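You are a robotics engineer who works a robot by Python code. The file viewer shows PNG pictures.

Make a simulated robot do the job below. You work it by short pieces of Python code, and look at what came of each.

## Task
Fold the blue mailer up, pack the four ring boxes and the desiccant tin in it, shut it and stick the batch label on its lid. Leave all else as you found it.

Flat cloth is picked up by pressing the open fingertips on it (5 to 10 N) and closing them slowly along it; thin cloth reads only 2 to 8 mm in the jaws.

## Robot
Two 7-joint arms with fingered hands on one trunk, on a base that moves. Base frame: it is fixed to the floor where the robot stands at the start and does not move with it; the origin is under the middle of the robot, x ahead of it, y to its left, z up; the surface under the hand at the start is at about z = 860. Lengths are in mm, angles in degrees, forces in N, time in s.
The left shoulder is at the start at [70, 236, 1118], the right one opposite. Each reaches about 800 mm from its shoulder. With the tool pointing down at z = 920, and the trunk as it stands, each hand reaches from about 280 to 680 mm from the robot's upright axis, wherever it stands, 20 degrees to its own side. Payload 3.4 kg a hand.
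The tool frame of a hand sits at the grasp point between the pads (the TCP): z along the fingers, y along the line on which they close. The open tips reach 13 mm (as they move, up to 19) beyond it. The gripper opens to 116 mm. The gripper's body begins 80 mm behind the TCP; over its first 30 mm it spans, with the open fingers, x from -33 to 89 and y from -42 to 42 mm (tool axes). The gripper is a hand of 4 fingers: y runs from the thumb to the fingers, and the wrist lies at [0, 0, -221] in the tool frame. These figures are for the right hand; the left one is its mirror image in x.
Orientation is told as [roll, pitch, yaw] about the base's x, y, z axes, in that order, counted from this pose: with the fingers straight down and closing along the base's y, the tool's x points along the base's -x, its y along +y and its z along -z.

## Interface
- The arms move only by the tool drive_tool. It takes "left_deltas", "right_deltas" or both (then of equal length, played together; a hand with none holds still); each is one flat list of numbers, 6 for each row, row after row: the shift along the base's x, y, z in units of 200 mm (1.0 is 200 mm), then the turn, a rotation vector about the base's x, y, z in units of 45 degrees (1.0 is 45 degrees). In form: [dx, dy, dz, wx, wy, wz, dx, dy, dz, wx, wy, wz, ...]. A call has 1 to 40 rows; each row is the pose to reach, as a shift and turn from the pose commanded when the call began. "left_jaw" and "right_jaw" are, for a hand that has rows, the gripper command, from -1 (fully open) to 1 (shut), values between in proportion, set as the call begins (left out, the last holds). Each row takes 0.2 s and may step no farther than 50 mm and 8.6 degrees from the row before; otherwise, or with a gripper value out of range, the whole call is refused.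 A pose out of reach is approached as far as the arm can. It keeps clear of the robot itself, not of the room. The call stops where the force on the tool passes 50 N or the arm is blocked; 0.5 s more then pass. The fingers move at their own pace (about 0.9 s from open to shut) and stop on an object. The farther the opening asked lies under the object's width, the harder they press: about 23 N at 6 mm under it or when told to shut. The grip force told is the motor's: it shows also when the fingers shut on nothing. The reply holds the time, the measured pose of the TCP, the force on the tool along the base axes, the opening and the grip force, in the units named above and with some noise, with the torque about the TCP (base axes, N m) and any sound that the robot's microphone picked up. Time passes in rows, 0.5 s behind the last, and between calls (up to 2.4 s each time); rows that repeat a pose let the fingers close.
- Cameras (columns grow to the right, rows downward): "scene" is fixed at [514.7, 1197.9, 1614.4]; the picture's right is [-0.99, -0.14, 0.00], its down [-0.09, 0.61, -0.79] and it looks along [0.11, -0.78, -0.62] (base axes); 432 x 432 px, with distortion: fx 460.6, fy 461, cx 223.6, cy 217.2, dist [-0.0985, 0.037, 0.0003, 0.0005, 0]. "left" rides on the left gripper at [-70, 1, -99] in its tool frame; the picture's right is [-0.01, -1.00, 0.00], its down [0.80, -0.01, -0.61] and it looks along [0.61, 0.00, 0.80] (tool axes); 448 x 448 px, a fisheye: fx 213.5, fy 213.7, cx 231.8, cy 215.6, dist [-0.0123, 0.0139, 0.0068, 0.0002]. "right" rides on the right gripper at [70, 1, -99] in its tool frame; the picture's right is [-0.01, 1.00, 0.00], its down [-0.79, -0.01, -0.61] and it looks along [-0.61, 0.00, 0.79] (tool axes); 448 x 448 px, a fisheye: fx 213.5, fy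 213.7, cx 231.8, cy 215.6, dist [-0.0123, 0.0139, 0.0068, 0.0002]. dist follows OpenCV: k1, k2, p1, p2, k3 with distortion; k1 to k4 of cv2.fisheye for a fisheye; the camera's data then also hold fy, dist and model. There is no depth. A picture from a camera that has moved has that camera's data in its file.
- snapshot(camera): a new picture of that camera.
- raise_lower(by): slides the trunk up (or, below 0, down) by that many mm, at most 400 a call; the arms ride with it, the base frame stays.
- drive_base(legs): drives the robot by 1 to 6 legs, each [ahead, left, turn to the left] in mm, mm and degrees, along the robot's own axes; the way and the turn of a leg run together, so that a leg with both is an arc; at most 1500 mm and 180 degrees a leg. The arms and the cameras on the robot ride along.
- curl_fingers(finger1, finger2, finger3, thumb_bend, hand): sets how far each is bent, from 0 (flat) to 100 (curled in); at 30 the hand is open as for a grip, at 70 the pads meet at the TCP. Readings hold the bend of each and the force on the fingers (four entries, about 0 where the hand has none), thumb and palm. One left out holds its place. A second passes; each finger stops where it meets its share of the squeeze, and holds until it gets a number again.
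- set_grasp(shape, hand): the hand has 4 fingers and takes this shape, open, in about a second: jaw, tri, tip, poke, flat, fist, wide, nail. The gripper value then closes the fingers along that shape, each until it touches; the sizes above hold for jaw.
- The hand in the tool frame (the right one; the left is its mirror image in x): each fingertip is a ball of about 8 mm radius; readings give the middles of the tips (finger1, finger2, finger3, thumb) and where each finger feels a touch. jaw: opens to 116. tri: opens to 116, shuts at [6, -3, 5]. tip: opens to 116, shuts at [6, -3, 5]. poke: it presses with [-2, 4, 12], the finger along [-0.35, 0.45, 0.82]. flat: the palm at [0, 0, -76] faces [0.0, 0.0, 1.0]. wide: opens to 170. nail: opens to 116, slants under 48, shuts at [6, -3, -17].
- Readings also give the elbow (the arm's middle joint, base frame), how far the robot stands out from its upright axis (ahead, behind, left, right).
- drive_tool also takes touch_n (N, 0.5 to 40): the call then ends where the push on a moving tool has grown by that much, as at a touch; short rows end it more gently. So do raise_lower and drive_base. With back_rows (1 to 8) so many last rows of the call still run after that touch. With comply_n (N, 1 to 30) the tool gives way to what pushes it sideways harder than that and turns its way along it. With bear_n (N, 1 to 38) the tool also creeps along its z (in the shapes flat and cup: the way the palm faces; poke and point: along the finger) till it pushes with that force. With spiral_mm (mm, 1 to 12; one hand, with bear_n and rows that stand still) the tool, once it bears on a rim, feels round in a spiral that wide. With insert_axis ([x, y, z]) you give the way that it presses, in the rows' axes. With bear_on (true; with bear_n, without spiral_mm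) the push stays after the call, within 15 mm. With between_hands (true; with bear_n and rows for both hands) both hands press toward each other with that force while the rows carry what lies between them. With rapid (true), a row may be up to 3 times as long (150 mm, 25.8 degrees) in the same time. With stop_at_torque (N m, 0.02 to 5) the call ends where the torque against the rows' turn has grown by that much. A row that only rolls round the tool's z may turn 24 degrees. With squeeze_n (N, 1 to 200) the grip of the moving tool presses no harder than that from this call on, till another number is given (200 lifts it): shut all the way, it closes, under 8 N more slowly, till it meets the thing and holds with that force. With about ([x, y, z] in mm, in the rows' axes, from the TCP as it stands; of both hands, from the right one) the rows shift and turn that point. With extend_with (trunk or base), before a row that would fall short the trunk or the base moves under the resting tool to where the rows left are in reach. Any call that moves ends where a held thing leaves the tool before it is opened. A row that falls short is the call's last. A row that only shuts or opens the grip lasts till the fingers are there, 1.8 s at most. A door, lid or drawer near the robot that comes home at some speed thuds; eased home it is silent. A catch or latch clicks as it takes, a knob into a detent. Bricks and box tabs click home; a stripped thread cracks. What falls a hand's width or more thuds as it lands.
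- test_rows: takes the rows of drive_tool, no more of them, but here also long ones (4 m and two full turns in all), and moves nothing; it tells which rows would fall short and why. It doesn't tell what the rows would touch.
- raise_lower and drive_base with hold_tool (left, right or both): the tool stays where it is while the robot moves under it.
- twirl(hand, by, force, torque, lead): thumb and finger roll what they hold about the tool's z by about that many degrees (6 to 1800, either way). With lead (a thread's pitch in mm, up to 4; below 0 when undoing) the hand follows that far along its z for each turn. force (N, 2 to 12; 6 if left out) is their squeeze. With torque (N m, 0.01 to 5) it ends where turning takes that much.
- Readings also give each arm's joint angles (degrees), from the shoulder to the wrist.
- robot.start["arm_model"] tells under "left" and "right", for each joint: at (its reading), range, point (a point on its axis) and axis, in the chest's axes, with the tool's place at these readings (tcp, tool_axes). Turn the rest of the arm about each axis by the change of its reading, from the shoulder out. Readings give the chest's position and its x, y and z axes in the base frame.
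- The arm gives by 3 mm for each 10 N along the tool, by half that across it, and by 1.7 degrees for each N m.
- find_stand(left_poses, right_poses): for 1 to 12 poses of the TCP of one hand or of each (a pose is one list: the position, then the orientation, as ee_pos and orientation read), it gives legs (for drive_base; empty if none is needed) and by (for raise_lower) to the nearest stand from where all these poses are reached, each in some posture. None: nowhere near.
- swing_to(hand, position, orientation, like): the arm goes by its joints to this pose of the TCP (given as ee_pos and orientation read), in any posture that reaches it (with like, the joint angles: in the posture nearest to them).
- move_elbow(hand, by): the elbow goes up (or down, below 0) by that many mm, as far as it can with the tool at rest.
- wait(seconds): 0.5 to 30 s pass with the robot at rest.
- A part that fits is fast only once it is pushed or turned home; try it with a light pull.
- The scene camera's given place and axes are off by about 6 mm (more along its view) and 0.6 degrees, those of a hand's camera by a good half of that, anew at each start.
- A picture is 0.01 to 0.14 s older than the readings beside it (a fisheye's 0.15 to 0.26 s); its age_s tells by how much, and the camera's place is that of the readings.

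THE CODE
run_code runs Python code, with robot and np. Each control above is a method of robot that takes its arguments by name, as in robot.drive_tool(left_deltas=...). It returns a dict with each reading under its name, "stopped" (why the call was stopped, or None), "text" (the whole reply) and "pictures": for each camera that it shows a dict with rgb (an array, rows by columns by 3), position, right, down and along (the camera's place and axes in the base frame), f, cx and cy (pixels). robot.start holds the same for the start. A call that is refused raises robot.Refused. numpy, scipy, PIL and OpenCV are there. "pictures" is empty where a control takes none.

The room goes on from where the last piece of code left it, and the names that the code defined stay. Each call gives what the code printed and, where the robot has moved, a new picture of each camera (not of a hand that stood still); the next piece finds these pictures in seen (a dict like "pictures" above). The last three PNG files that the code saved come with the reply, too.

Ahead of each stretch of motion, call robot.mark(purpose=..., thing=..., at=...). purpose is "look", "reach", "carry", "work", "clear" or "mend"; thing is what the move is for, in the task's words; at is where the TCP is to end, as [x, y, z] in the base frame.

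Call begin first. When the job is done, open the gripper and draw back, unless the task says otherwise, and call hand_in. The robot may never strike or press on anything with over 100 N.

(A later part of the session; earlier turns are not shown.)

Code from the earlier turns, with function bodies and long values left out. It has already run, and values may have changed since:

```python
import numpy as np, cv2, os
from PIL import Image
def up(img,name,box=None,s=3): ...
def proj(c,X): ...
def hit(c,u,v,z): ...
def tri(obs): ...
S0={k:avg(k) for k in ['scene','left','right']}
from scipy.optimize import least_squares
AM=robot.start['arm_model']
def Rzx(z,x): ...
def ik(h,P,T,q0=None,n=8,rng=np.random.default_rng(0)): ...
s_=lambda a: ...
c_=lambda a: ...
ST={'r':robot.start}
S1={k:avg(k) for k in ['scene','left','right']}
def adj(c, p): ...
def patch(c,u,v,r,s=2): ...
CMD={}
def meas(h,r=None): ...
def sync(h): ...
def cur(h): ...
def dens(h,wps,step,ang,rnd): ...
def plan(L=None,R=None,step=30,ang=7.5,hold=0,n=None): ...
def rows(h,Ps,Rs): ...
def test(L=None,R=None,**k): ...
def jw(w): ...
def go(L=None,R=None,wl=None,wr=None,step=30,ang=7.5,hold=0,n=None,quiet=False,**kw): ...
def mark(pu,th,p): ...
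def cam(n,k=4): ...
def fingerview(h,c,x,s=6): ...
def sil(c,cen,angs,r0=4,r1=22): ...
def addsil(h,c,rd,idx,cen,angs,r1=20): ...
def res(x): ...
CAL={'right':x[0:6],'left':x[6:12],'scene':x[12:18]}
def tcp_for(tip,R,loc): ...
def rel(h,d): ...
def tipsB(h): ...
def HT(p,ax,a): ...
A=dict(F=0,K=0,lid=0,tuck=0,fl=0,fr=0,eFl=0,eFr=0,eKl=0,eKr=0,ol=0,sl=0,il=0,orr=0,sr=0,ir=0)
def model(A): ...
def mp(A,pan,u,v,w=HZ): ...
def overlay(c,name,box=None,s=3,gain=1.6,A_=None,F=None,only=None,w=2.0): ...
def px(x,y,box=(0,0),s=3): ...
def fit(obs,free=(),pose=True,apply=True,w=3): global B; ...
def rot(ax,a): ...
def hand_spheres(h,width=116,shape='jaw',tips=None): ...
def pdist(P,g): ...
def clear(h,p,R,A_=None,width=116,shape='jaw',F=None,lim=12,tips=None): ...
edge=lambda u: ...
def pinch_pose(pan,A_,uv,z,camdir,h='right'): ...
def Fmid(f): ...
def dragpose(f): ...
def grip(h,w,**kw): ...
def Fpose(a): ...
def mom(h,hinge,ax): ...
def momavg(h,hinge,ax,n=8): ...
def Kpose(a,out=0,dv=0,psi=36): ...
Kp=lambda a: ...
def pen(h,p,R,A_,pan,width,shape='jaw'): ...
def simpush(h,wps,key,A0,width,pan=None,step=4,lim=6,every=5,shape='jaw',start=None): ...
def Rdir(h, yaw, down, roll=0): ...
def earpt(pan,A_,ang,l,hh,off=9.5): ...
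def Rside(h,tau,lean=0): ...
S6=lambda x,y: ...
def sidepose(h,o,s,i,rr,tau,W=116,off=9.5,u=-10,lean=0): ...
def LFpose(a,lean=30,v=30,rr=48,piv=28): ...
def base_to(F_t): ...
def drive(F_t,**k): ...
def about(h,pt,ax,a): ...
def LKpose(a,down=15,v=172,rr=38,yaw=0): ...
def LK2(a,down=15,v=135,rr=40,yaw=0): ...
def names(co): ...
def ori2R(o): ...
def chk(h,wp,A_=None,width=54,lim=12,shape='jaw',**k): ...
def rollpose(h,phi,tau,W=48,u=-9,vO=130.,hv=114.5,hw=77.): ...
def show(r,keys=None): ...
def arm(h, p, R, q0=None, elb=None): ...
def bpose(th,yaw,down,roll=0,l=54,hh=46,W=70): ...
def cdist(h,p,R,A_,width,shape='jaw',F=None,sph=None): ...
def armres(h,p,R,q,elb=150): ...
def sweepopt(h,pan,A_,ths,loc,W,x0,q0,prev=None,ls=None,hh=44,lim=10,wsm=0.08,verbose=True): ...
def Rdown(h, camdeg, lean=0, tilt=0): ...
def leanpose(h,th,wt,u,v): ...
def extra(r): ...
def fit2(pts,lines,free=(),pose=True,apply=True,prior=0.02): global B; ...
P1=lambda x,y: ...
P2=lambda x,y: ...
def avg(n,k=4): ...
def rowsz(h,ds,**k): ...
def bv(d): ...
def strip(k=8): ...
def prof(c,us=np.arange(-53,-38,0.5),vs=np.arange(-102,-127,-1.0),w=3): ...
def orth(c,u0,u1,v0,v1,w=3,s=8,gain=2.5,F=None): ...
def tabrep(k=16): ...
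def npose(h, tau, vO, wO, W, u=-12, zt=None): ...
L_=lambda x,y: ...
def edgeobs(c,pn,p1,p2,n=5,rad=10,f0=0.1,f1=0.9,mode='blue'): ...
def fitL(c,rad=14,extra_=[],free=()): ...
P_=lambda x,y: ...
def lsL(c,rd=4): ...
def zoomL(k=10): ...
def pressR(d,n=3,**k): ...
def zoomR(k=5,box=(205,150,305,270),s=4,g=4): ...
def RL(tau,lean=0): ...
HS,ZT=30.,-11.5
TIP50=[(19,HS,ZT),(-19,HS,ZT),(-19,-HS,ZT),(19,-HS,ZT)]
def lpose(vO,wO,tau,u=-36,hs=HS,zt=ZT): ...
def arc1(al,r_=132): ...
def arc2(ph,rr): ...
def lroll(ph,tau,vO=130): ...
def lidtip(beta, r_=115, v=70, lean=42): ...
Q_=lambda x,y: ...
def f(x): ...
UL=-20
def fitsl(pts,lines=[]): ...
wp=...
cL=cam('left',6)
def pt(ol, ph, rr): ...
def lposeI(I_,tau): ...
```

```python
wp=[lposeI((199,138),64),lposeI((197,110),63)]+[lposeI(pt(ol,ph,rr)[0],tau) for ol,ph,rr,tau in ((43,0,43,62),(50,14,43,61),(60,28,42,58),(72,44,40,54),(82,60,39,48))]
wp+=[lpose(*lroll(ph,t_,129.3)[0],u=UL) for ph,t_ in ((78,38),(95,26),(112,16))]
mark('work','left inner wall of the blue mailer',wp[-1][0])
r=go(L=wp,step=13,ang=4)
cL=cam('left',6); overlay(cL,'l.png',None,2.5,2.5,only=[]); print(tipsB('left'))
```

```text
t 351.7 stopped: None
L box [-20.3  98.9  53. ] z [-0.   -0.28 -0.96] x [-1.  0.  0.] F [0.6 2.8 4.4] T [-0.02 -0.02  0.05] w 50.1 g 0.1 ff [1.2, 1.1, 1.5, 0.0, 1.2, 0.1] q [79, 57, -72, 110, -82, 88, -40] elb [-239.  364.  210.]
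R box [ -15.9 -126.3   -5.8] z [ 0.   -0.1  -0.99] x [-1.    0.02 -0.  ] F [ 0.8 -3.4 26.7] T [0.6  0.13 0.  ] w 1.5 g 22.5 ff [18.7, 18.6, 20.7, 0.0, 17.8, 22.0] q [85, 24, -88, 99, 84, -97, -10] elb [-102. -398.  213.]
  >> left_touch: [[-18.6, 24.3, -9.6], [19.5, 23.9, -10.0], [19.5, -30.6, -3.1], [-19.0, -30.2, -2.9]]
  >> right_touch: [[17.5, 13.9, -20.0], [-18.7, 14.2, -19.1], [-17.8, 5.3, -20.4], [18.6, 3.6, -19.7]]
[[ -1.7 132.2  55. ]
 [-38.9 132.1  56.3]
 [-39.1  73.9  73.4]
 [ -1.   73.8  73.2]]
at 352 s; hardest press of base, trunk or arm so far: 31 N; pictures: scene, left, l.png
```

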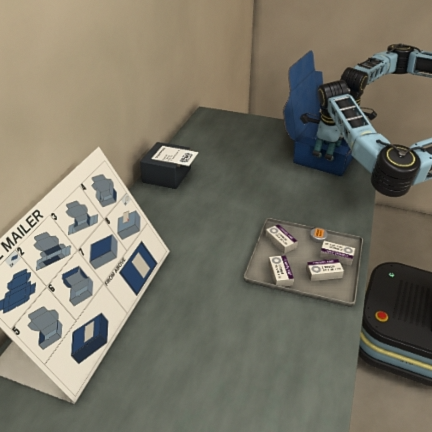

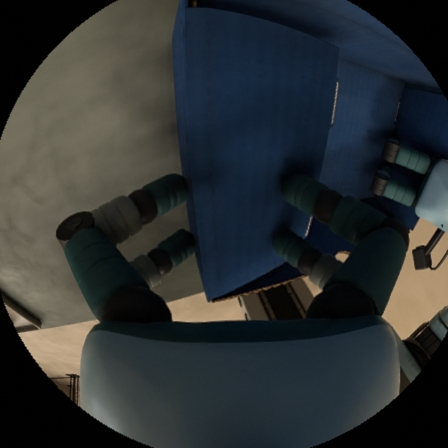

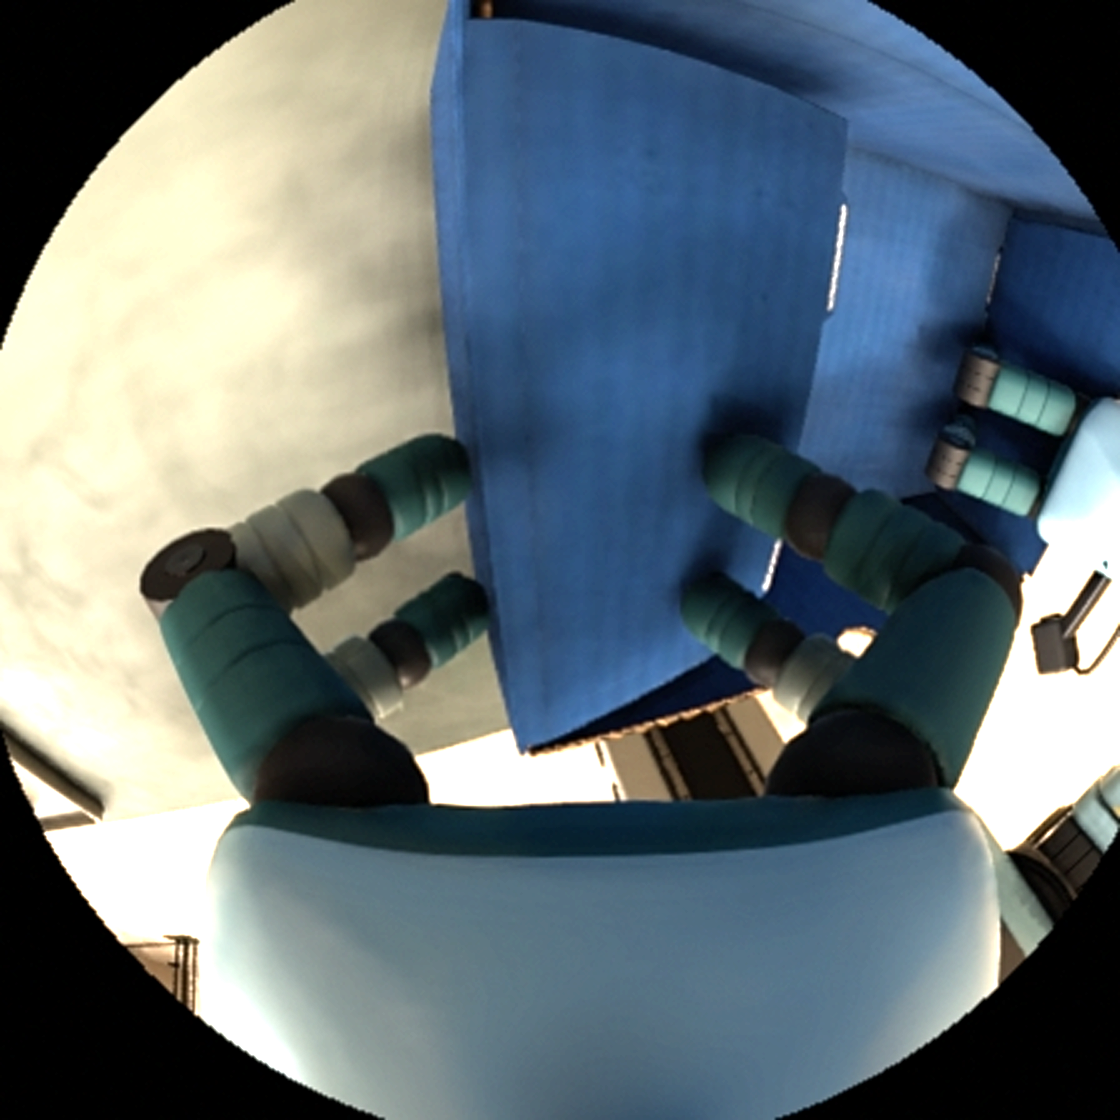

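```python
r=go(L=[lpose(*lroll(ph,t_,128.8)[0],u=UL) for ph,t_ in ((125,8),(137,0))],step=7,ang=3)
print(tipsB('left'))
if abs(r['left_contact_force'][2])<10:
    r=go(L=[lpose(135,37,0,u=UL),lpose(144.5,33,0,u=UL)],step=5)
cL=cam('left',6); overlay(cL,'l.png',None,2.5,2.5,only=[]); print(tipsB('left'))
```

```text
t 353.4 stopped: None
L box [-19.7 100.3  34. ] z [ 0.01 -0.   -1.  ] x [-1.   -0.01 -0.01] F [0.1 6.3 6.5] T [-0.08 -0.02 -0.04] w 50.1 g 0.1 ff [3.2, 4.0, 0.9, 0.0, 1.6, 0.0] q [83, 48, -78, 110, -92, 98, -32] elb [-206.  337.  217.]
R box [ -15.9 -126.3   -5.8] z [ 0.   -0.1  -0.99] x [-1.    0.02 -0.01] F [ 0.6 -5.2 26.5] T [ 0.64  0.12 -0.04] w 1.5 g 23.0 ff [18.5, 18.3, 21.0, 0.1, 18.1, 22.0] q [85, 24, -88, 99, 84, -97, -10] elb [-102. -398.  213.]
  >> left_touch: [[-20.0, 23.9, -11.9], [18.3, 24.3, -11.4], [19.2, -26.3, -6.5], [-18.9, -27.0, -5.5]]
  >> right_touch: [[17.7, 14.0, -19.7], [-18.9, 13.7, -19.6], [-18.4, 5.1, -19.8], [18.9, 3.4, -19.8]]
[[ -0.8 131.2  45.4]
 [-38.8 131.   45.6]
 [-37.8  69.3  46.1]
 [ -0.3  70.7  46.5]]
t 354.6 stopped: None
L box [-19.2 112.4  22.1] z [ 0.    0.01 -1.  ] x [-1. -0. -0.] F [-0.1 -2.7  0.7] T [-0.01 -0.01  0.03] w 50.3 g 0.0 ff [0.0, 0.1, 1.6, 0.0, 0.9, 0.0] q [82, 50, -79, 111, -93, 97, -34] elb [-214.  344.  211.]
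R box [ -15.9 -126.3   -5.8] z [ 0.   -0.1  -0.99] x [-1.    0.02 -0.01] F [-0.2 -2.3 26. ] T [ 0.57  0.11 -0.04] w 1.5 g 23.1 ff [19.6, 19.0, 20.2, 0.0, 17.2, 22.0] q [85, 24, -88, 99, 84, -97, -10] elb [-102. -398.  213.]
  >> left_touch: [-, -, [18.9, -25.2, -9.2], [-18.6, -24.8, -8.9]]
  >> right_touch: [[17.7, 14.2, -20.0], [-18.8, 14.4, -19.2], [-18.7, 4.9, -20.4], [19.2, 4.4, -20.3]]
[[ -0.4 142.1  35. ]
 [-37.7 141.8  36. ]
 [-38.1  82.2  34. ]
 [ -0.4  81.6  34.1]]
at 355 s; hardest press of base, trunk or arm so far: 31 N; pictures: scene, left, l.png
```

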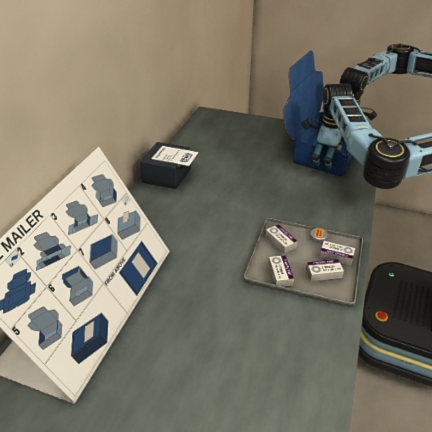

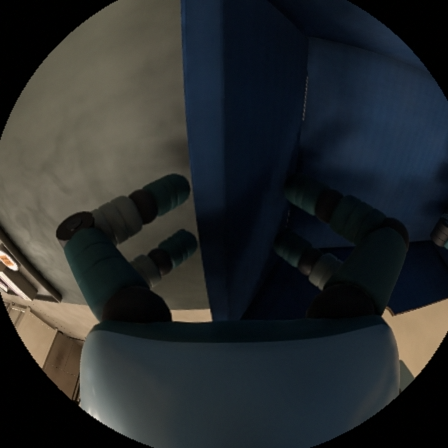

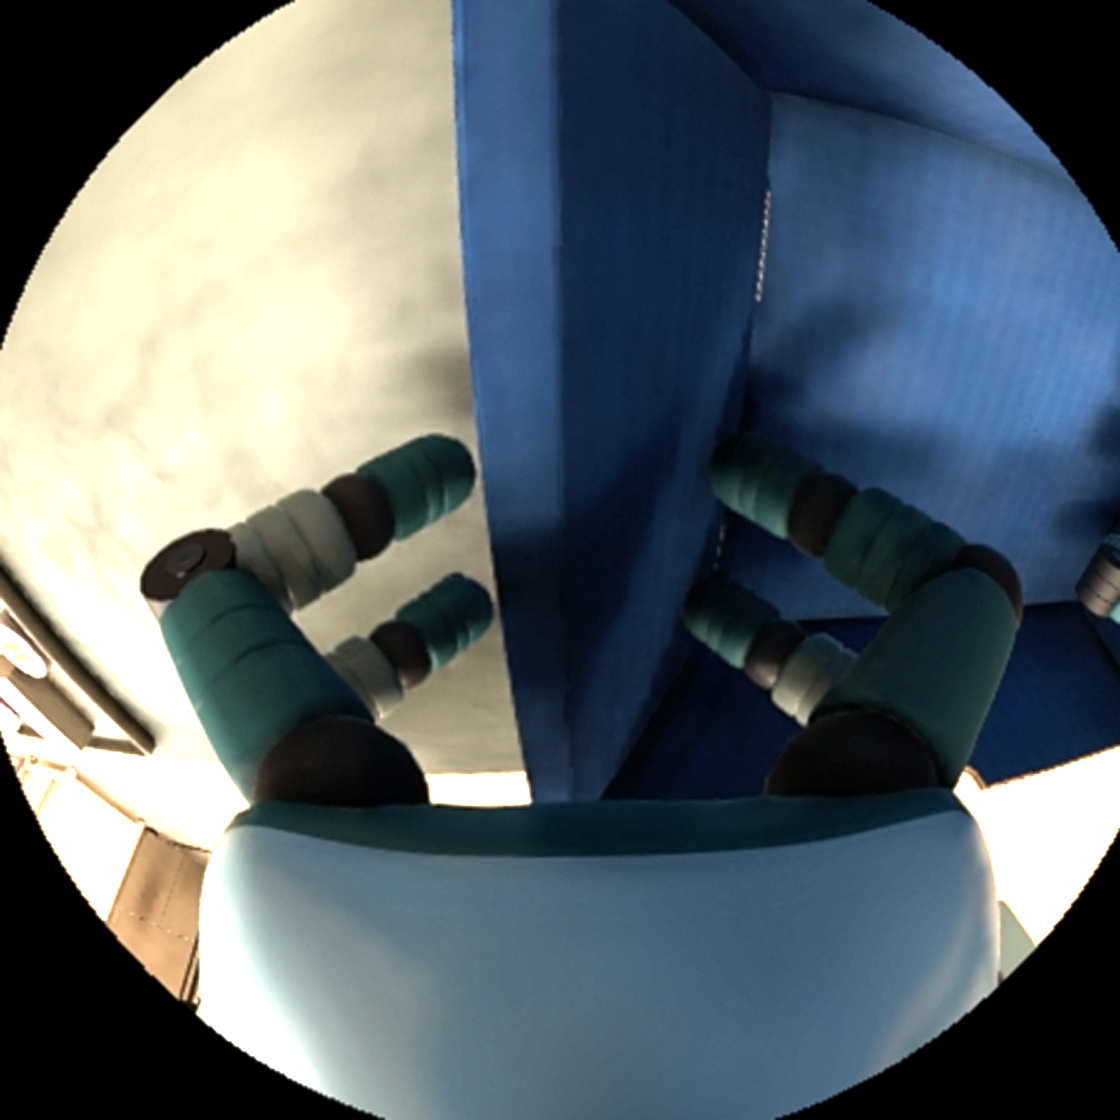

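```python
mark('work','left double wall of the blue mailer',[UL,122,18])
r=go(L=[(np.array([UL,122,19.]),RL(0))],wl=0,squeeze_n=12,n=5,hold=10)
print(tipsB('left'),r['left_fingertips']);extra(r)
cL=cam('left',4); overlay(cL,'l.png',None,2.5,2.5,only=[])
```

```text
t 357.7 stopped: None
L box [-20.3 124.2  18.1] z [-0.   -0.01 -1.  ] x [-1. -0.  0.] F [-0.9  2.2  0.1] T [-0.16  0.    0.02] w 31.7 g 12.2 ff [7.3, 6.8, 6.6, 0.0, 4.6, 0.0] q [81, 52, -78, 110, -93, 96, -36] elb [-222.  353.  209.]
R box [ -15.9 -126.2   -5.9] z [ 0.  -0.1 -1. ] x [-1.    0.02 -0.01] F [-0.2 -3.9 27.4] T [ 0.71  0.12 -0.09] w 1.5 g 23.5 ff [19.3, 18.6, 20.6, 0.1, 17.4, 22.6] q [85, 24, -87, 100, 84, -97, -10] elb [-100. -400.  210.]
  >> left_touch: [[-19.7, 2.0, -18.8], [19.3, 2.3, -19.3], [19.2, -19.9, -12.3], [-19.4, -20.1, -12.1]]
  >> right_touch: [[17.5, 14.4, -19.7], [-19.3, 14.2, -18.9], [-18.7, 5.6, -20.3], [19.8, 4.2, -20.3]]
[[ -1.3 131.1  36.7]
 [-38.8 132.8  37.6]
 [-39.2  99.5  32.3]
 [ -1.1  99.2  32.4]] [[-18.9, 6.8, -18.7], [18.6, 8.5, -19.5], [19.0, -24.8, -14.0], [-19.1, -25.1, -14.2]]
[] ['stopped', 'text', 'clock', "left joints allow a turn about the tool's z of", 'hardest press of base, trunk or arm so far', 'pictures']
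at 358 s; hardest press of base, trunk or arm so far: 31 N; pictures: scene, left, l.png
```

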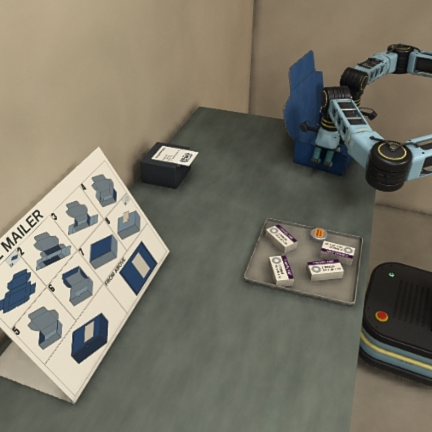

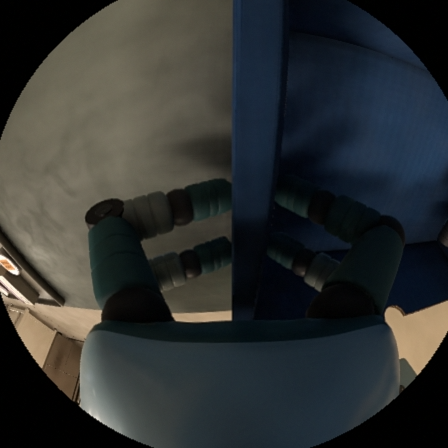

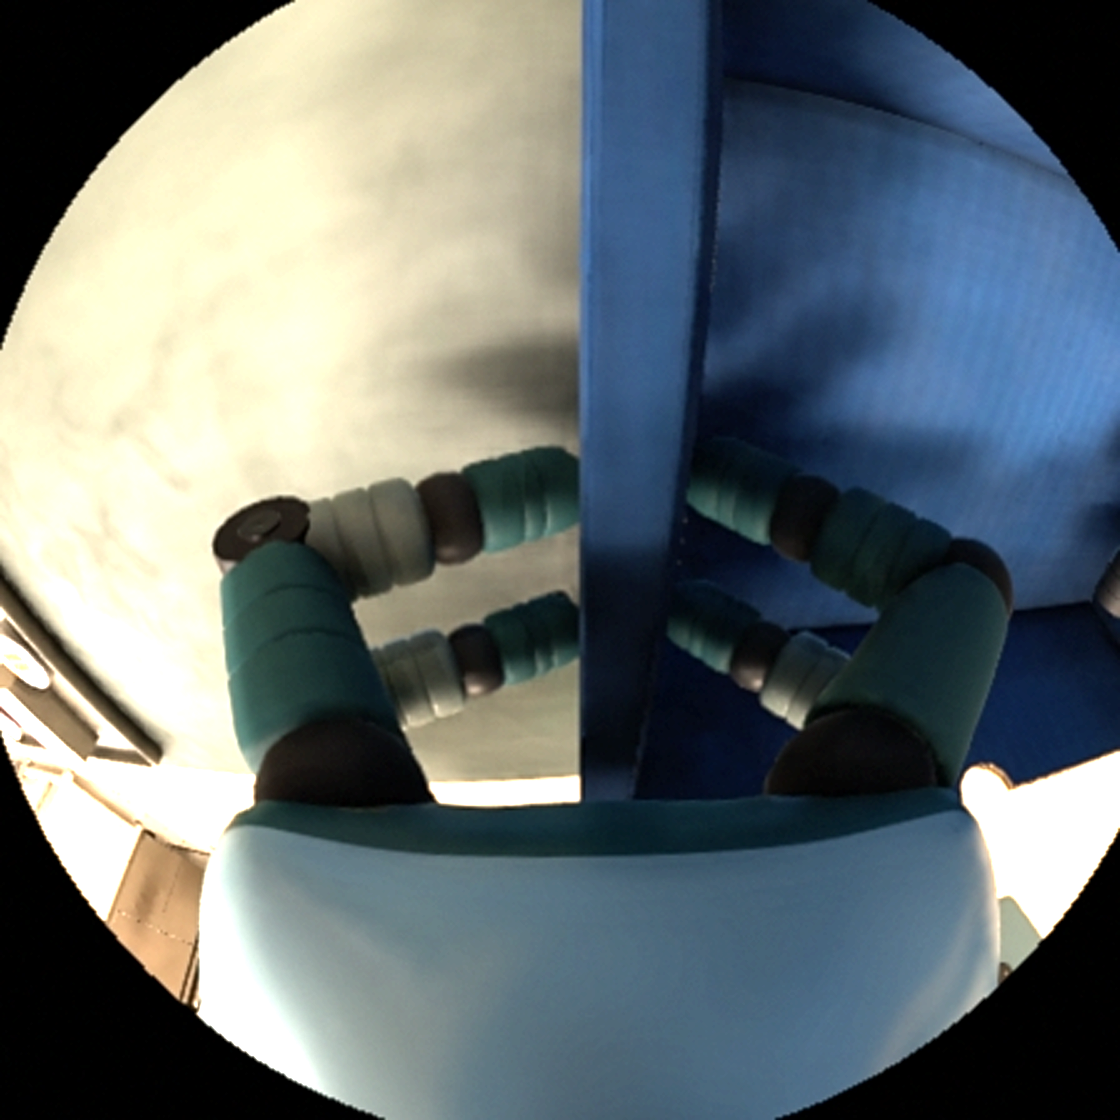

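```python
r=grip('left',0,squeeze_n=200); show(r); print(tipsB('left'),r['left_fingertips']);extra(r)
cL=cam('left',8); overlay(cL,'l.png',(200,0,400,330),3.5,4,only=[])
cR=cam('right',8); overlay(cR,'r.png',(330,150,448,400),4,5,only=[])
```

```text
t 358.5 stopped: None
L box [-20.1 125.5  17.7] z [ 0.   -0.01 -1.  ] x [-1. -0.  0.] F [0.2 9.3 0.2] T [-0.25 -0.01  0.1 ] w 12.0 g 22.8 ff [11.3, 11.7, 9.0, 0.1, 3.7, 0.1] q [81, 53, -78, 111, -93, 96, -36] elb [-223.  352.  206.]
R box [ -15.8 -126.3   -5.9] z [ 0.01 -0.09 -1.  ] x [-1.    0.02 -0.01] F [ 0.3 -9.6 26. ] T [ 1.07  0.08 -0.02] w 1.5 g 23.2 ff [19.2, 18.1, 20.8, 0.1, 17.3, 23.9] q [85, 24, -87, 100, 84, -96, -10] elb [-101. -398.  211.]
  >> left_touch: [[-19.1, -2.0, -21.6], [18.7, -1.4, -21.9], [18.6, -10.6, -16.8], [-18.8, -11.9, -18.3]]
  >> right_touch: [[18.1, 14.6, -19.6], [-19.6, 13.3, -19.2], [-17.7, 4.9, -19.8], [19.1, 4.2, -19.8]]
[[ -1.1 129.2  40.2]
 [-39.1 128.6  39.7]
 [-39.  108.6  34.6]
 [ -1.2 108.1  35.1]] [[-19.0, 3.5, -22.5], [19.0, 3.0, -22.0], [18.9, -17.0, -16.8], [-18.8, -17.5, -17.3]]
[] ['stopped', 'text', 'clock', "left joints allow a turn about the tool's z of", 'hardest press of base, trunk or arm so far', 'pictures']
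at 359 s; hardest press of base, trunk or arm so far: 31 N; pictures: scene, left, l.png, r.png
```

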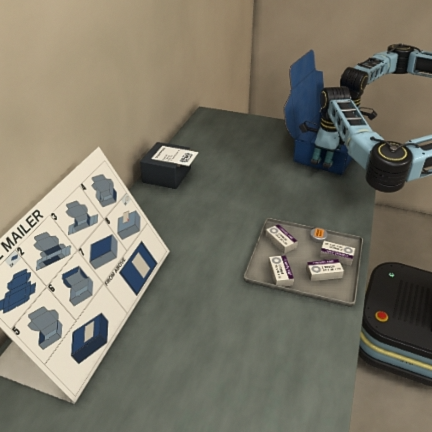

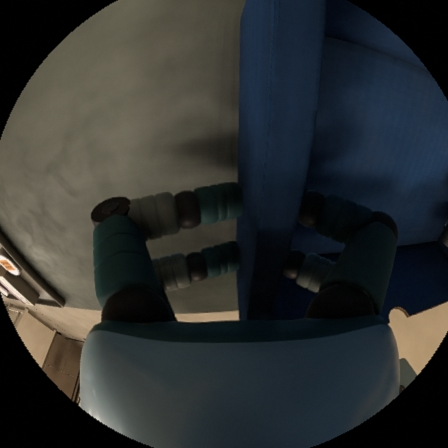

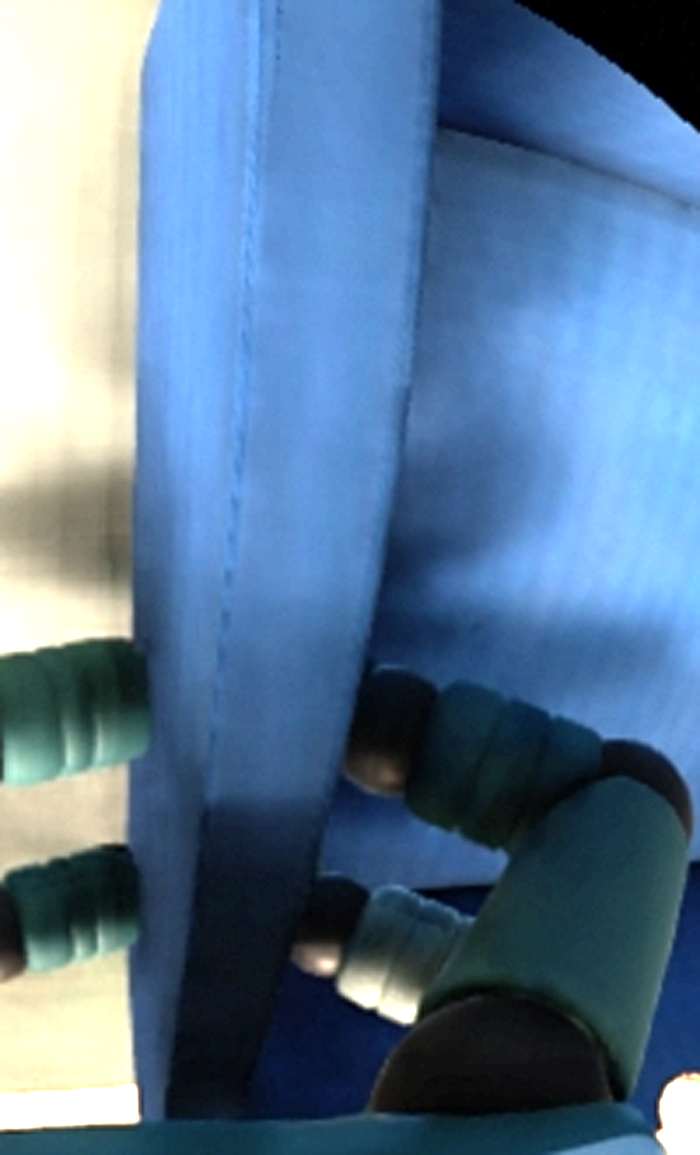

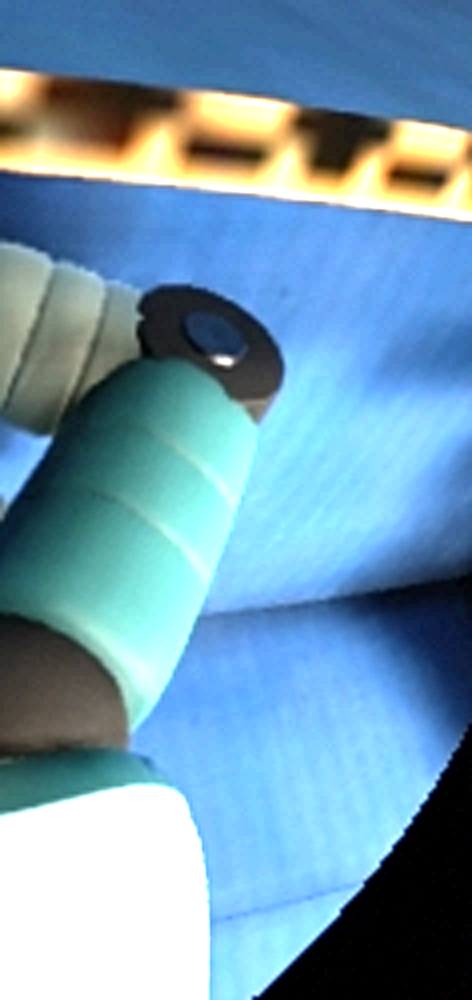

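```python
mark('work','top of the left inner wall',[UL,127.5,-6])
r=go(L=[(np.array([UL,126,14.]),RL(-2)),(np.array([UL,127.6,1.]),RL(-5))],wl=0,squeeze_n=5,step=3,ang=2,quiet=True)
def press(h,d,n=3,**k):
    r=rowsz(h,[np.array([0,0,-d*(i+1)/n]) for i in range(n)]+[np.array([0,0,-d])],**k); CMD[h]=(CMD[h][0]+[0,0,-d],CMD[h][1]); show(r); return r
show(r); tot=0
for d in (13,6,4):
    if r['stopped'] or 'click' in r['text'] or r['left_contact_force'][2]>41: break
    r=press('left',d); tot+=d
print(tot,tipsB('left'))
cL=cam('left',4); overlay(cL,'l.png',None,2,3,only=[])
```

```text
t 359.6 stopped: stopped in row 4 (left hand): the held thing left the tool; the commanded pose is now the measured one
L box [-18.7 128.7  14.1] z [ 0.    0.02 -1.  ] x [-1. -0. -0.] F [-1.3 10.5  3.1] T [-0.21 -0.04  0.03] w 13.9 g 7.4 ff [8.4, 8.2, 4.4, 0.1, 2.9, 0.1] q [81, 52, -79, 111, -94, 97, -36] elb [-221.  351.  210.]
R box [ -14.6 -128.6   -5.1] z [ 0.  -0.1 -1. ] x [-1.    0.02 -0.  ] F [-1.5 -6.4  4.9] T [ 0.26 -0.03  0.03] w 1.0 g 23.2 ff [15.5, 15.5, 19.6, 0.0, 17.5, 9.9] q [85, 24, -87, 100, 84, -97, -10] elb [-101. -398.  211.]
  >> left_touch: [[-19.3, -5.0, -19.3], [19.2, -4.6, -18.4], [19.1, -14.4, -19.0], [-19.5, -13.6, -18.3]]
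  >> right_touch: [[18.0, 13.1, -20.2], [-18.7, 14.1, -19.4], [-17.9, 5.3, -20.7], [19.3, 4.1, -20.1]]
  >> heard: click, click
t 359.6 stopped: stopped in row 4 (left hand): the held thing left the tool; the commanded pose is now the measured one
L box [-18.7 128.7  14.1] z [ 0.    0.02 -1.  ] x [-1. -0. -0.] F [-1.3 10.5  3.1] T [-0.21 -0.04  0.03] w 13.9 g 7.4 ff [8.4, 8.2, 4.4, 0.1, 2.9, 0.1] q [81, 52, -79, 111, -94, 97, -36] elb [-221.  351.  210.]
R box [ -14.6 -128.6   -5.1] z [ 0.  -0.1 -1. ] x [-1.    0.02 -0.  ] F [-1.5 -6.4  4.9] T [ 0.26 -0.03  0.03] w 1.0 g 23.2 ff [15.5, 15.5, 19.6, 0.0, 17.5, 9.9] q [85, 24, -87, 100, 84, -97, -10] elb [-101. -398.  211.]
  >> left_touch: [[-19.3, -5.0, -19.3], [19.2, -4.6, -18.4], [19.1, -14.4, -19.0], [-19.5, -13.6, -18.3]]
  >> right_touch: [[18.0, 13.1, -20.2], [-18.7, 14.1, -19.4], [-17.9, 5.3, -20.7], [19.3, 4.1, -20.1]]
  >> heard: click, click
0 [[  0.4 128.7  33. ]
 [-38.1 129.8  33.1]
 [-37.5 108.5  32. ]
 [  0.5 107.7  32.1]]
at 360 s; hardest press of base, trunk or arm so far: 31 N; pictures: scene, l.png
```

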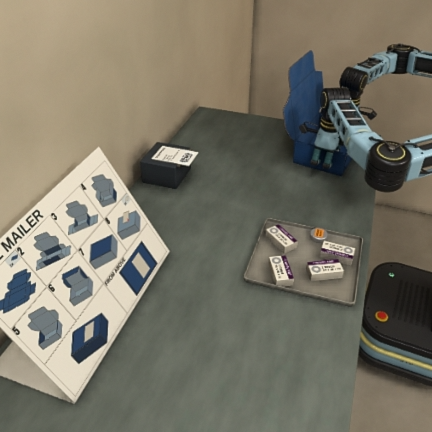

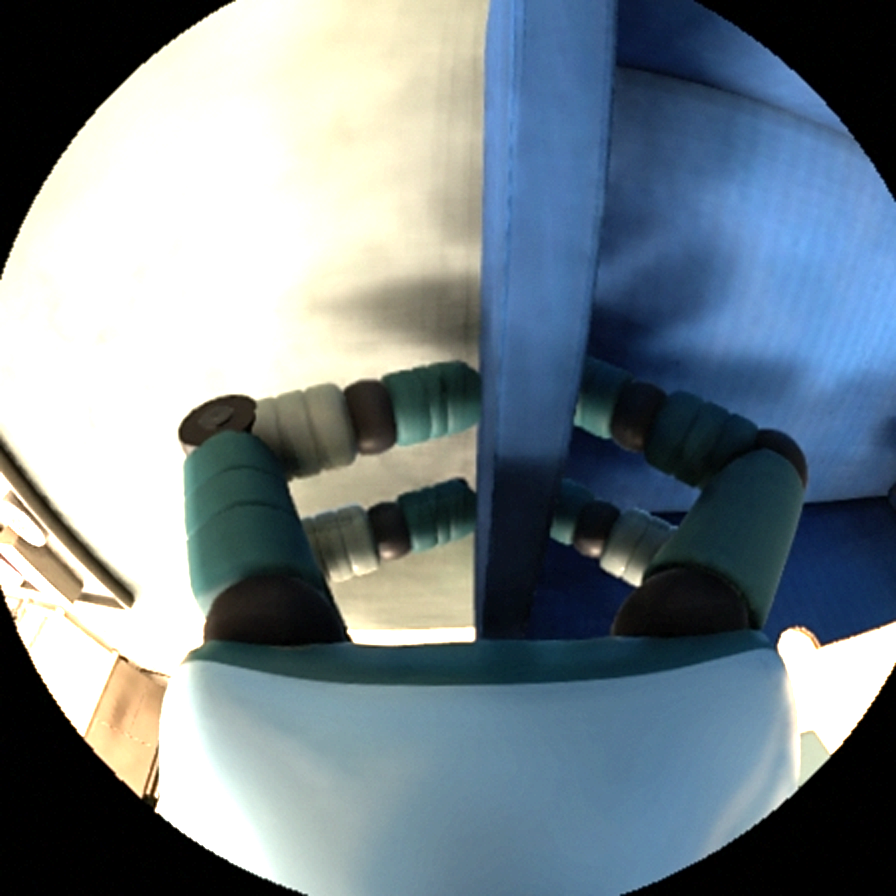

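```python
A.update(ol=90,sl=90,il=90)
cS=cam('scene',24)
overlay(cS,'s.png',(240,212,370,310),9,1.1,only=[])
print(type(S0), S0.keys() if isinstance(S0,dict) else len(S0)); print(type(S1), S1.keys() if isinstance(S1,dict) else len(S1)); print(CAL)
```

```text
<class 'dict'> dict_keys(['scene', 'left', 'right'])
<class 'dict'> dict_keys(['scene', 'left', 'right'])
{'right': array([-0.14263218, -0.32917037,  0.238308  ,  0.55632022, -5.40545152, -6.21210136]), 'left': array([ 0.40075831,  0.14337185,  0.85927301, -3.03561785,  2.74399982, -0.50412366]), 'scene': array([ -0.20469717,   0.70155296,  -0.32295448,   0.08488236,   3.82688197, -11.60984268])}
at 360 s; hardest press of base, trunk or arm so far: 31 N; pictures: s.png
```

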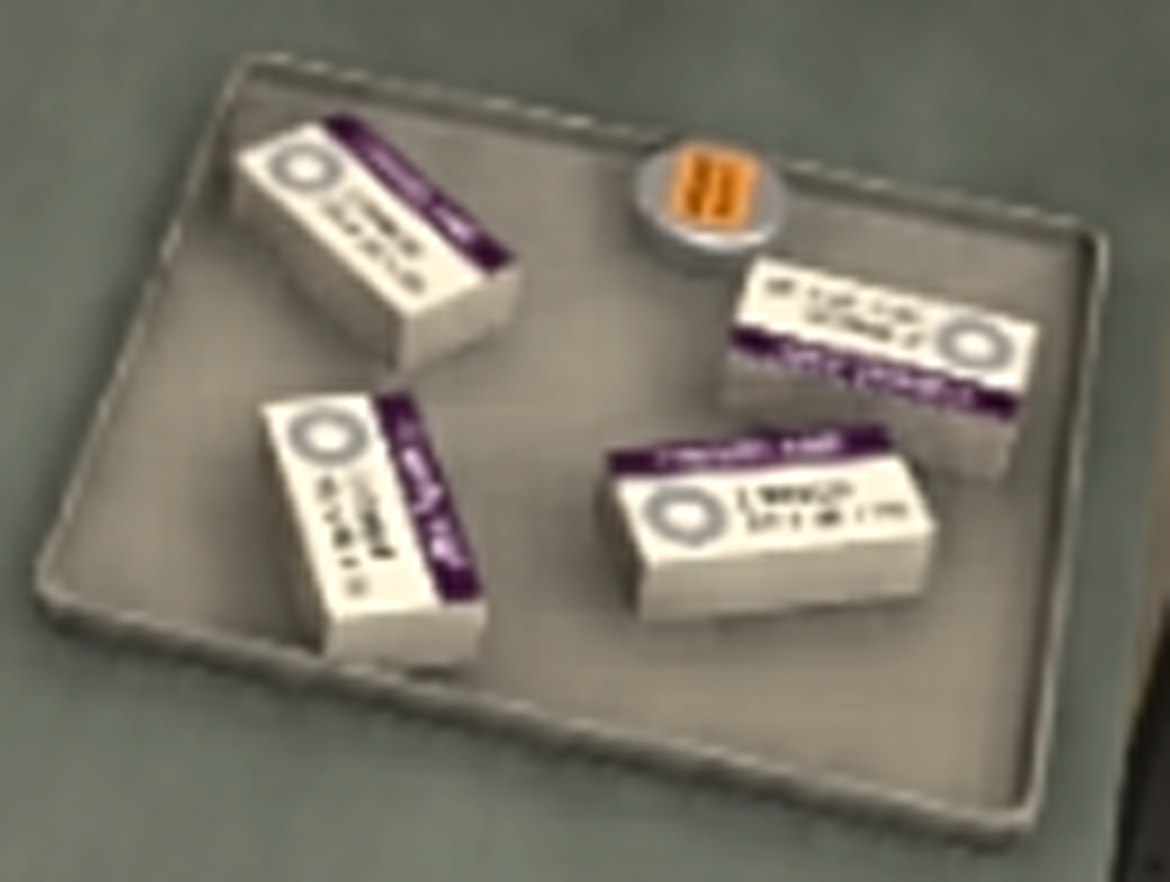

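```python
S_=lambda x,y: px(x,y,(240,212),9)
# corners: (sx,sy,top) with x along the long side
OB={'A':[((1,1,1),(235,157)),((1,-1,1),(341,112)),((-1,-1,1),(519,258)),((-1,1,1),(408,315)),((-1,1,0),(400,372))],
'B':[((1,1,1),(261,407)),((1,-1,1),(412,388)),((-1,-1,1),(487,598)),((-1,1,1),(332,617)),((-1,-1,0),(478,658))],
'C':[((1,-1,1),(605,453)),((-1,-1,1),(887,424)),((-1,1,1),(937,528)),((1,1,1),(648,562)),((1,1,0),(641,620)),((-1,1,0),(925,590))],
'D':[((1,-1,1),(755,260)),((-1,-1,1),(1038,321)),((-1,1,1),(1017,418)),((1,1,1),(730,348)),((1,1,0),(722,403)),((-1,1,0),(1005,477))]}
def corner(x,dim,s,z0=863):
    a=x[2]; return np.array([x[0]+c_(a)*s[0]*dim[0]/2-s_(a)*s[1]*dim[1]/2,x[1]+s_(a)*s[0]*dim[0]/2+c_(a)*s[1]*dim[1]/2,z0+s[2]*dim[2]])
def f(x): return np.concatenate([proj(cS,corner(x[3+3*i:6+3*i],x[:3],s))-S_(*uv) for i,k in enumerate('ABCD') for s,uv in OB[k]])
s=least_squares(f,[75,40,30,475,350,-50,480,470,-70,355,445,10,340,375,-10]); print(s.x.round(1),s.fun.round(1))
DIM=s.x[:3]; IT={k:s.x[3+3*i:6+3*i].copy() for i,k in enumerate('ABCD')}
for z in (875,880,885): 
    a,b=hit(cS,*S_(636,192),z),hit(cS,*S_(787,200),z); print(z,hit(cS,*S_(711,196),z).round(1),np.linalg.norm(a-b).round(1),hit(cS,*S_(712,143),z).round(),hit(cS,*S_(712,250),z).round())
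print('tin foot',hit(cS,*S_(706,279),863).round())
print('tray',[hit(cS,*S_(*q),875).round() for q in ((243,53),(1112,228),(1040,825),(30,590))])
im=overlay(cS,None,(240,212,370,310),9,1.1,only=[])
for k in IT:
    for sg in [(a,b,c) for a in (1,-1) for b in (1,-1) for c in (0,1)]:
        uv=(proj(cS,corner(IT[k],DIM,sg))-[240,212]+.5)*9; cv2.circle(im,(int(uv[0]),int(uv[1])),4,(255,0,0),-1)
Image.fromarray(im).save('s.png')
up(S0['left']['rgb'] if isinstance(S0['left'],dict) else S0['left'],'l.png',None,2)
```

```text
[ 75.8  39.1  20.8 479.4 338.8 -48.5 475.6 451.8 -73.6 375.2 434.5  16.3 342.6 370.6 -12.1] [-0.3  0.2  0.2 -0.2  0.1  0.2 -0.  -0.2  0.  -0.1  0.2 -0.3 -0.3  0.2  0.   0.2  0.1 -0.1  0.  -0.   0.   0.  -0.1 -0.   0.2  0.2  0.2 -0.  -0.2 -0.  -0.1 -0.2  0.2 -0.3 -0.   0.2  0.2 -0.1  0.1
  0.1 -0.3  0.4 -0.2 -0.2]
875 [385.9 309.  875. ] 42.1 [385. 286. 875.] [386. 332. 875.]
880 [386.8 315.  880. ] 41.8 [386. 292. 880.] [387. 338. 880.]
885 [387.6 321.1 885. ] 41.5 [387. 298. 885.] [388. 344. 885.]
tin foot [386. 330. 863.]
tray [array([519., 264., 875.]), array([275., 306., 875.]), array([313., 530., 875.]), array([558., 487., 875.])]
at 360 s; hardest press of base, trunk or arm so far: 31 N; pictures: s.png, l.png
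```

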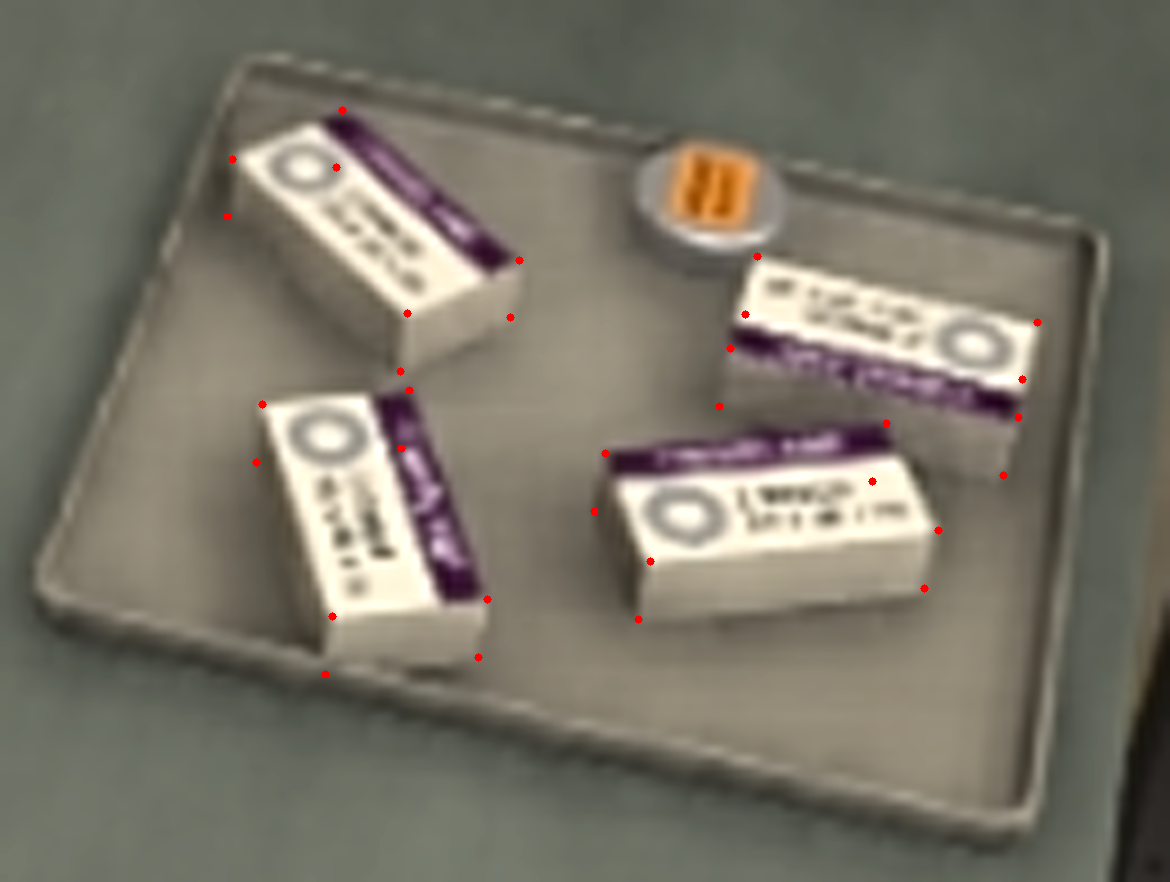

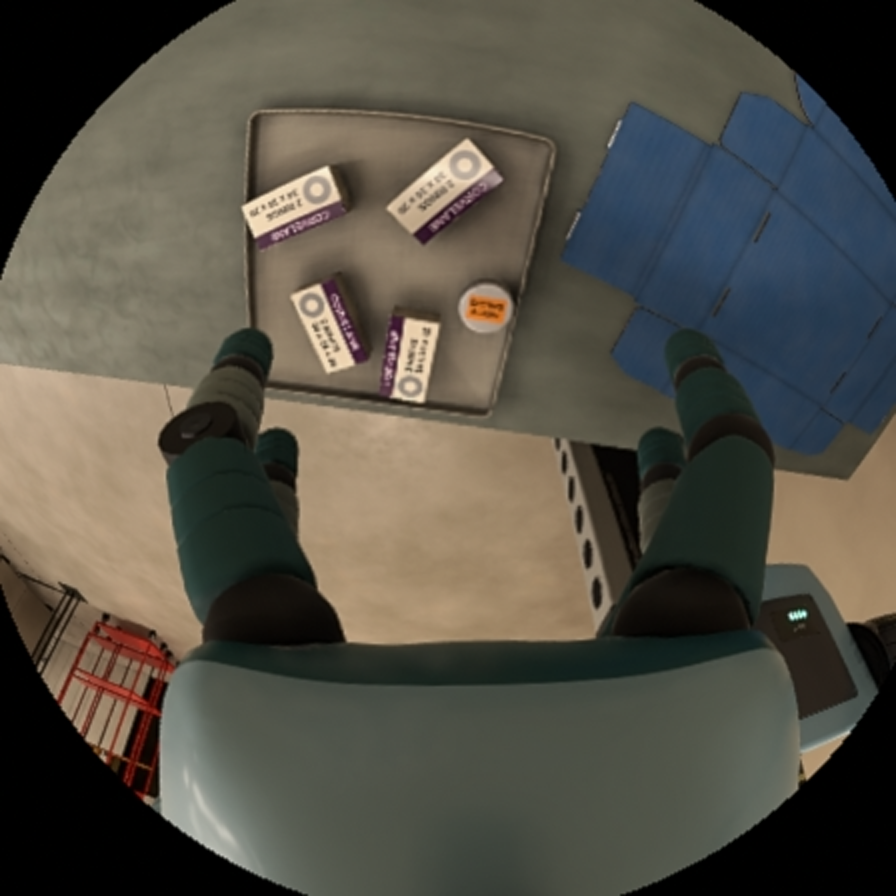

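```python
c0=adj(S0['left'],CAL['left'])
OL={'A':[(467,139),(502,178),(423,243),(387,208)],'B':[(327,165),(348,208),(262,250),(242,207)],'C':[(291,291),(336,277),(370,357),(329,373)],'D':[(393,314),(440,321),(426,403),(378,394)]}
SG=[(a,b,1) for a in (1,-1) for b in (1,-1)]
OL2={k:[(min(SG,key=lambda sg:np.linalg.norm(proj(c0,corner(IT[k],DIM,sg))-px(*uv,(0,0),2))),uv) for uv in OL[k]] for k in OL}
def f(x): return np.concatenate([proj(cS,corner(x[3+3*i:6+3*i],x[:3],s,x[-1]))-S_(*uv) for i,k in enumerate('ABCD') for s,uv in OB[k]]+[0.6*(proj(c0,corner(x[3+3*i:6+3*i],x[:3],s,x[-1]))-px(*uv,(0,0),2)) for i,k in enumerate('ABCD') for s,uv in OL2[k]])
s2=least_squares(f,np.r_[s.x,863],loss='soft_l1'); print(s2.x.round(1),s2.fun[44:].round(1))
print(tri([(cS,*S_(711,196)),(c0,*px(486,307,(0,0),2))]))
print(ST['r']['chest position'],ST['r']['chest axes'], {k:v for k,v in ST['r'].items() if k.startswith(('robot','stands','trunk'))})
print(AM['left']['range'])
```

```text
[ 75.4  38.6  20.4 479.8 343.1 -48.8 476.4 454.6 -72.9 376.4 436.9  16.1 344.  374.4 -12.1 865.9] [ 0.1 -0.4  0.7  0.1  0.3  0.8 -0.   0.2  0.4 -0.1 -0.1  1.2 -0.1  0.4 -0.   0.3  0.1  1.6 -0.7  0.7 -0.1  1.4  0.   0.4 -0.1  0.7  0.4  1.1 -0.1  0.2  1.1  0.7]
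(array([387.1800401 , 312.4553243 , 877.45524267]), [array([-0.3,  0.1]), array([0.1, 0.5])])
[-117.3, -64.0, 1091.7] [[0.9577, -0.2876, -0.0021], [0.2876, 0.9577, -0.0012], [0.0023, 0.0006, 1.0]] {'trunk travel left (down, up)': [-600.0, 340.0], 'robot x, y, heading': [-120.9, -63.6, -16.8], 'stands out': [542.0, 263.0, 504.0, 379.0]}
[[-66.0, 170.0], [-23.0, 147.0], [-147.0, 147.0], [2.0, 144.0], [-164.0, 164.0], [-115.0, 115.0], [-172.0, 172.0]]
at 360 s; hardest press of base, trunk or arm so far: 31 N; pictures: none, as the robot has not moved
```

```python
DIM=np.array([75.6,38.8,20.5]); ZF=864.8
IT={'A':np.array([479.7,341.8,-48.7]),'B':np.array([476.2,453.6,-73.1]),'C':np.array([376.,436.,16.2]),'D':np.array([343.5,373.,-12.1])}; TIN=np.array([387.1,312.,877.5])
sync('left');sync('right')
pl,Rl=cur('left'); pr,Rr_=cur('right'); print(pl,pr)
mark('clear','side walls of the blue mailer',[-19,119,105])
r=go(L=[(np.array([pl[0],121,pl[2]+5]),Rl)],R=[(np.array([pr[0],-119.5,5]),Rside('right',-3))],wl=36,wr=36,squeeze_n=200,n=2,quiet=True)
r=go(L=[(np.array([-19,119,40.]),RL(0)),(np.array([-19,120,92.]),RL(0)),(np.array([-40,190,125.]),RL(0))],R=[(np.array([-14,-118,30.]),Rside('right',0)),(np.array([-14,-119,92.]),Rside('right',0)),(np.array([-5,-200,150.]),Rside('right',8))],step=26)
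extra(r)
cS=cam('scene',8); cL=cam('left',6); cR=cam('right',6)
overlay(cS,'s.png',(260,35,400,215),5,1.8,only=[]); overlay(cL,'l.png',None,2,2,only=[]); overlay(cR,'r.png',None,2,2,only=[])
```

```text
[-18.53480788 127.17457123  13.2000593 ] [ -14.3318839  -127.70716775   -6.47181807]
  off left 2.9 0.2
t 363.7 stopped: None
L box [-40.1 190.2 124. ] z [-0.01 -0.01 -1.  ] x [-1.   -0.    0.01] F [0.2 0.2 0.5] T [0.01 0.01 0.02] w 35.5 g 0.1 ff [0.1, 0.0, 0.0, 0.0, 0.0, 0.0] q [90, 62, -69, 111, -82, 110, -43] elb [-257.  378.  244.]
R box [  -3.3 -200.3  150.1] z [-0.    0.14 -0.99] x [-1. -0.  0.] F [-0.1  0.1 -0.3] T [-0.02 -0.02  0.04] w 36.0 g 0.1 ff [0.0, 0.0, 0.0, 0.1, 0.0, 0.1] q [93, 43, -69, 105, 102, -104, -21] elb [-137. -481.  252.]
[] ['stopped', 'text', 'clock', "left joints allow a turn about the tool's z of", "right joints allow a turn about the tool's z of", 'hardest press of base, trunk or arm so far', 'pictures']
at 364 s; hardest press of base, trunk or arm so far: 31 N; pictures: scene, right, left, s.png, l.png, r.png
```

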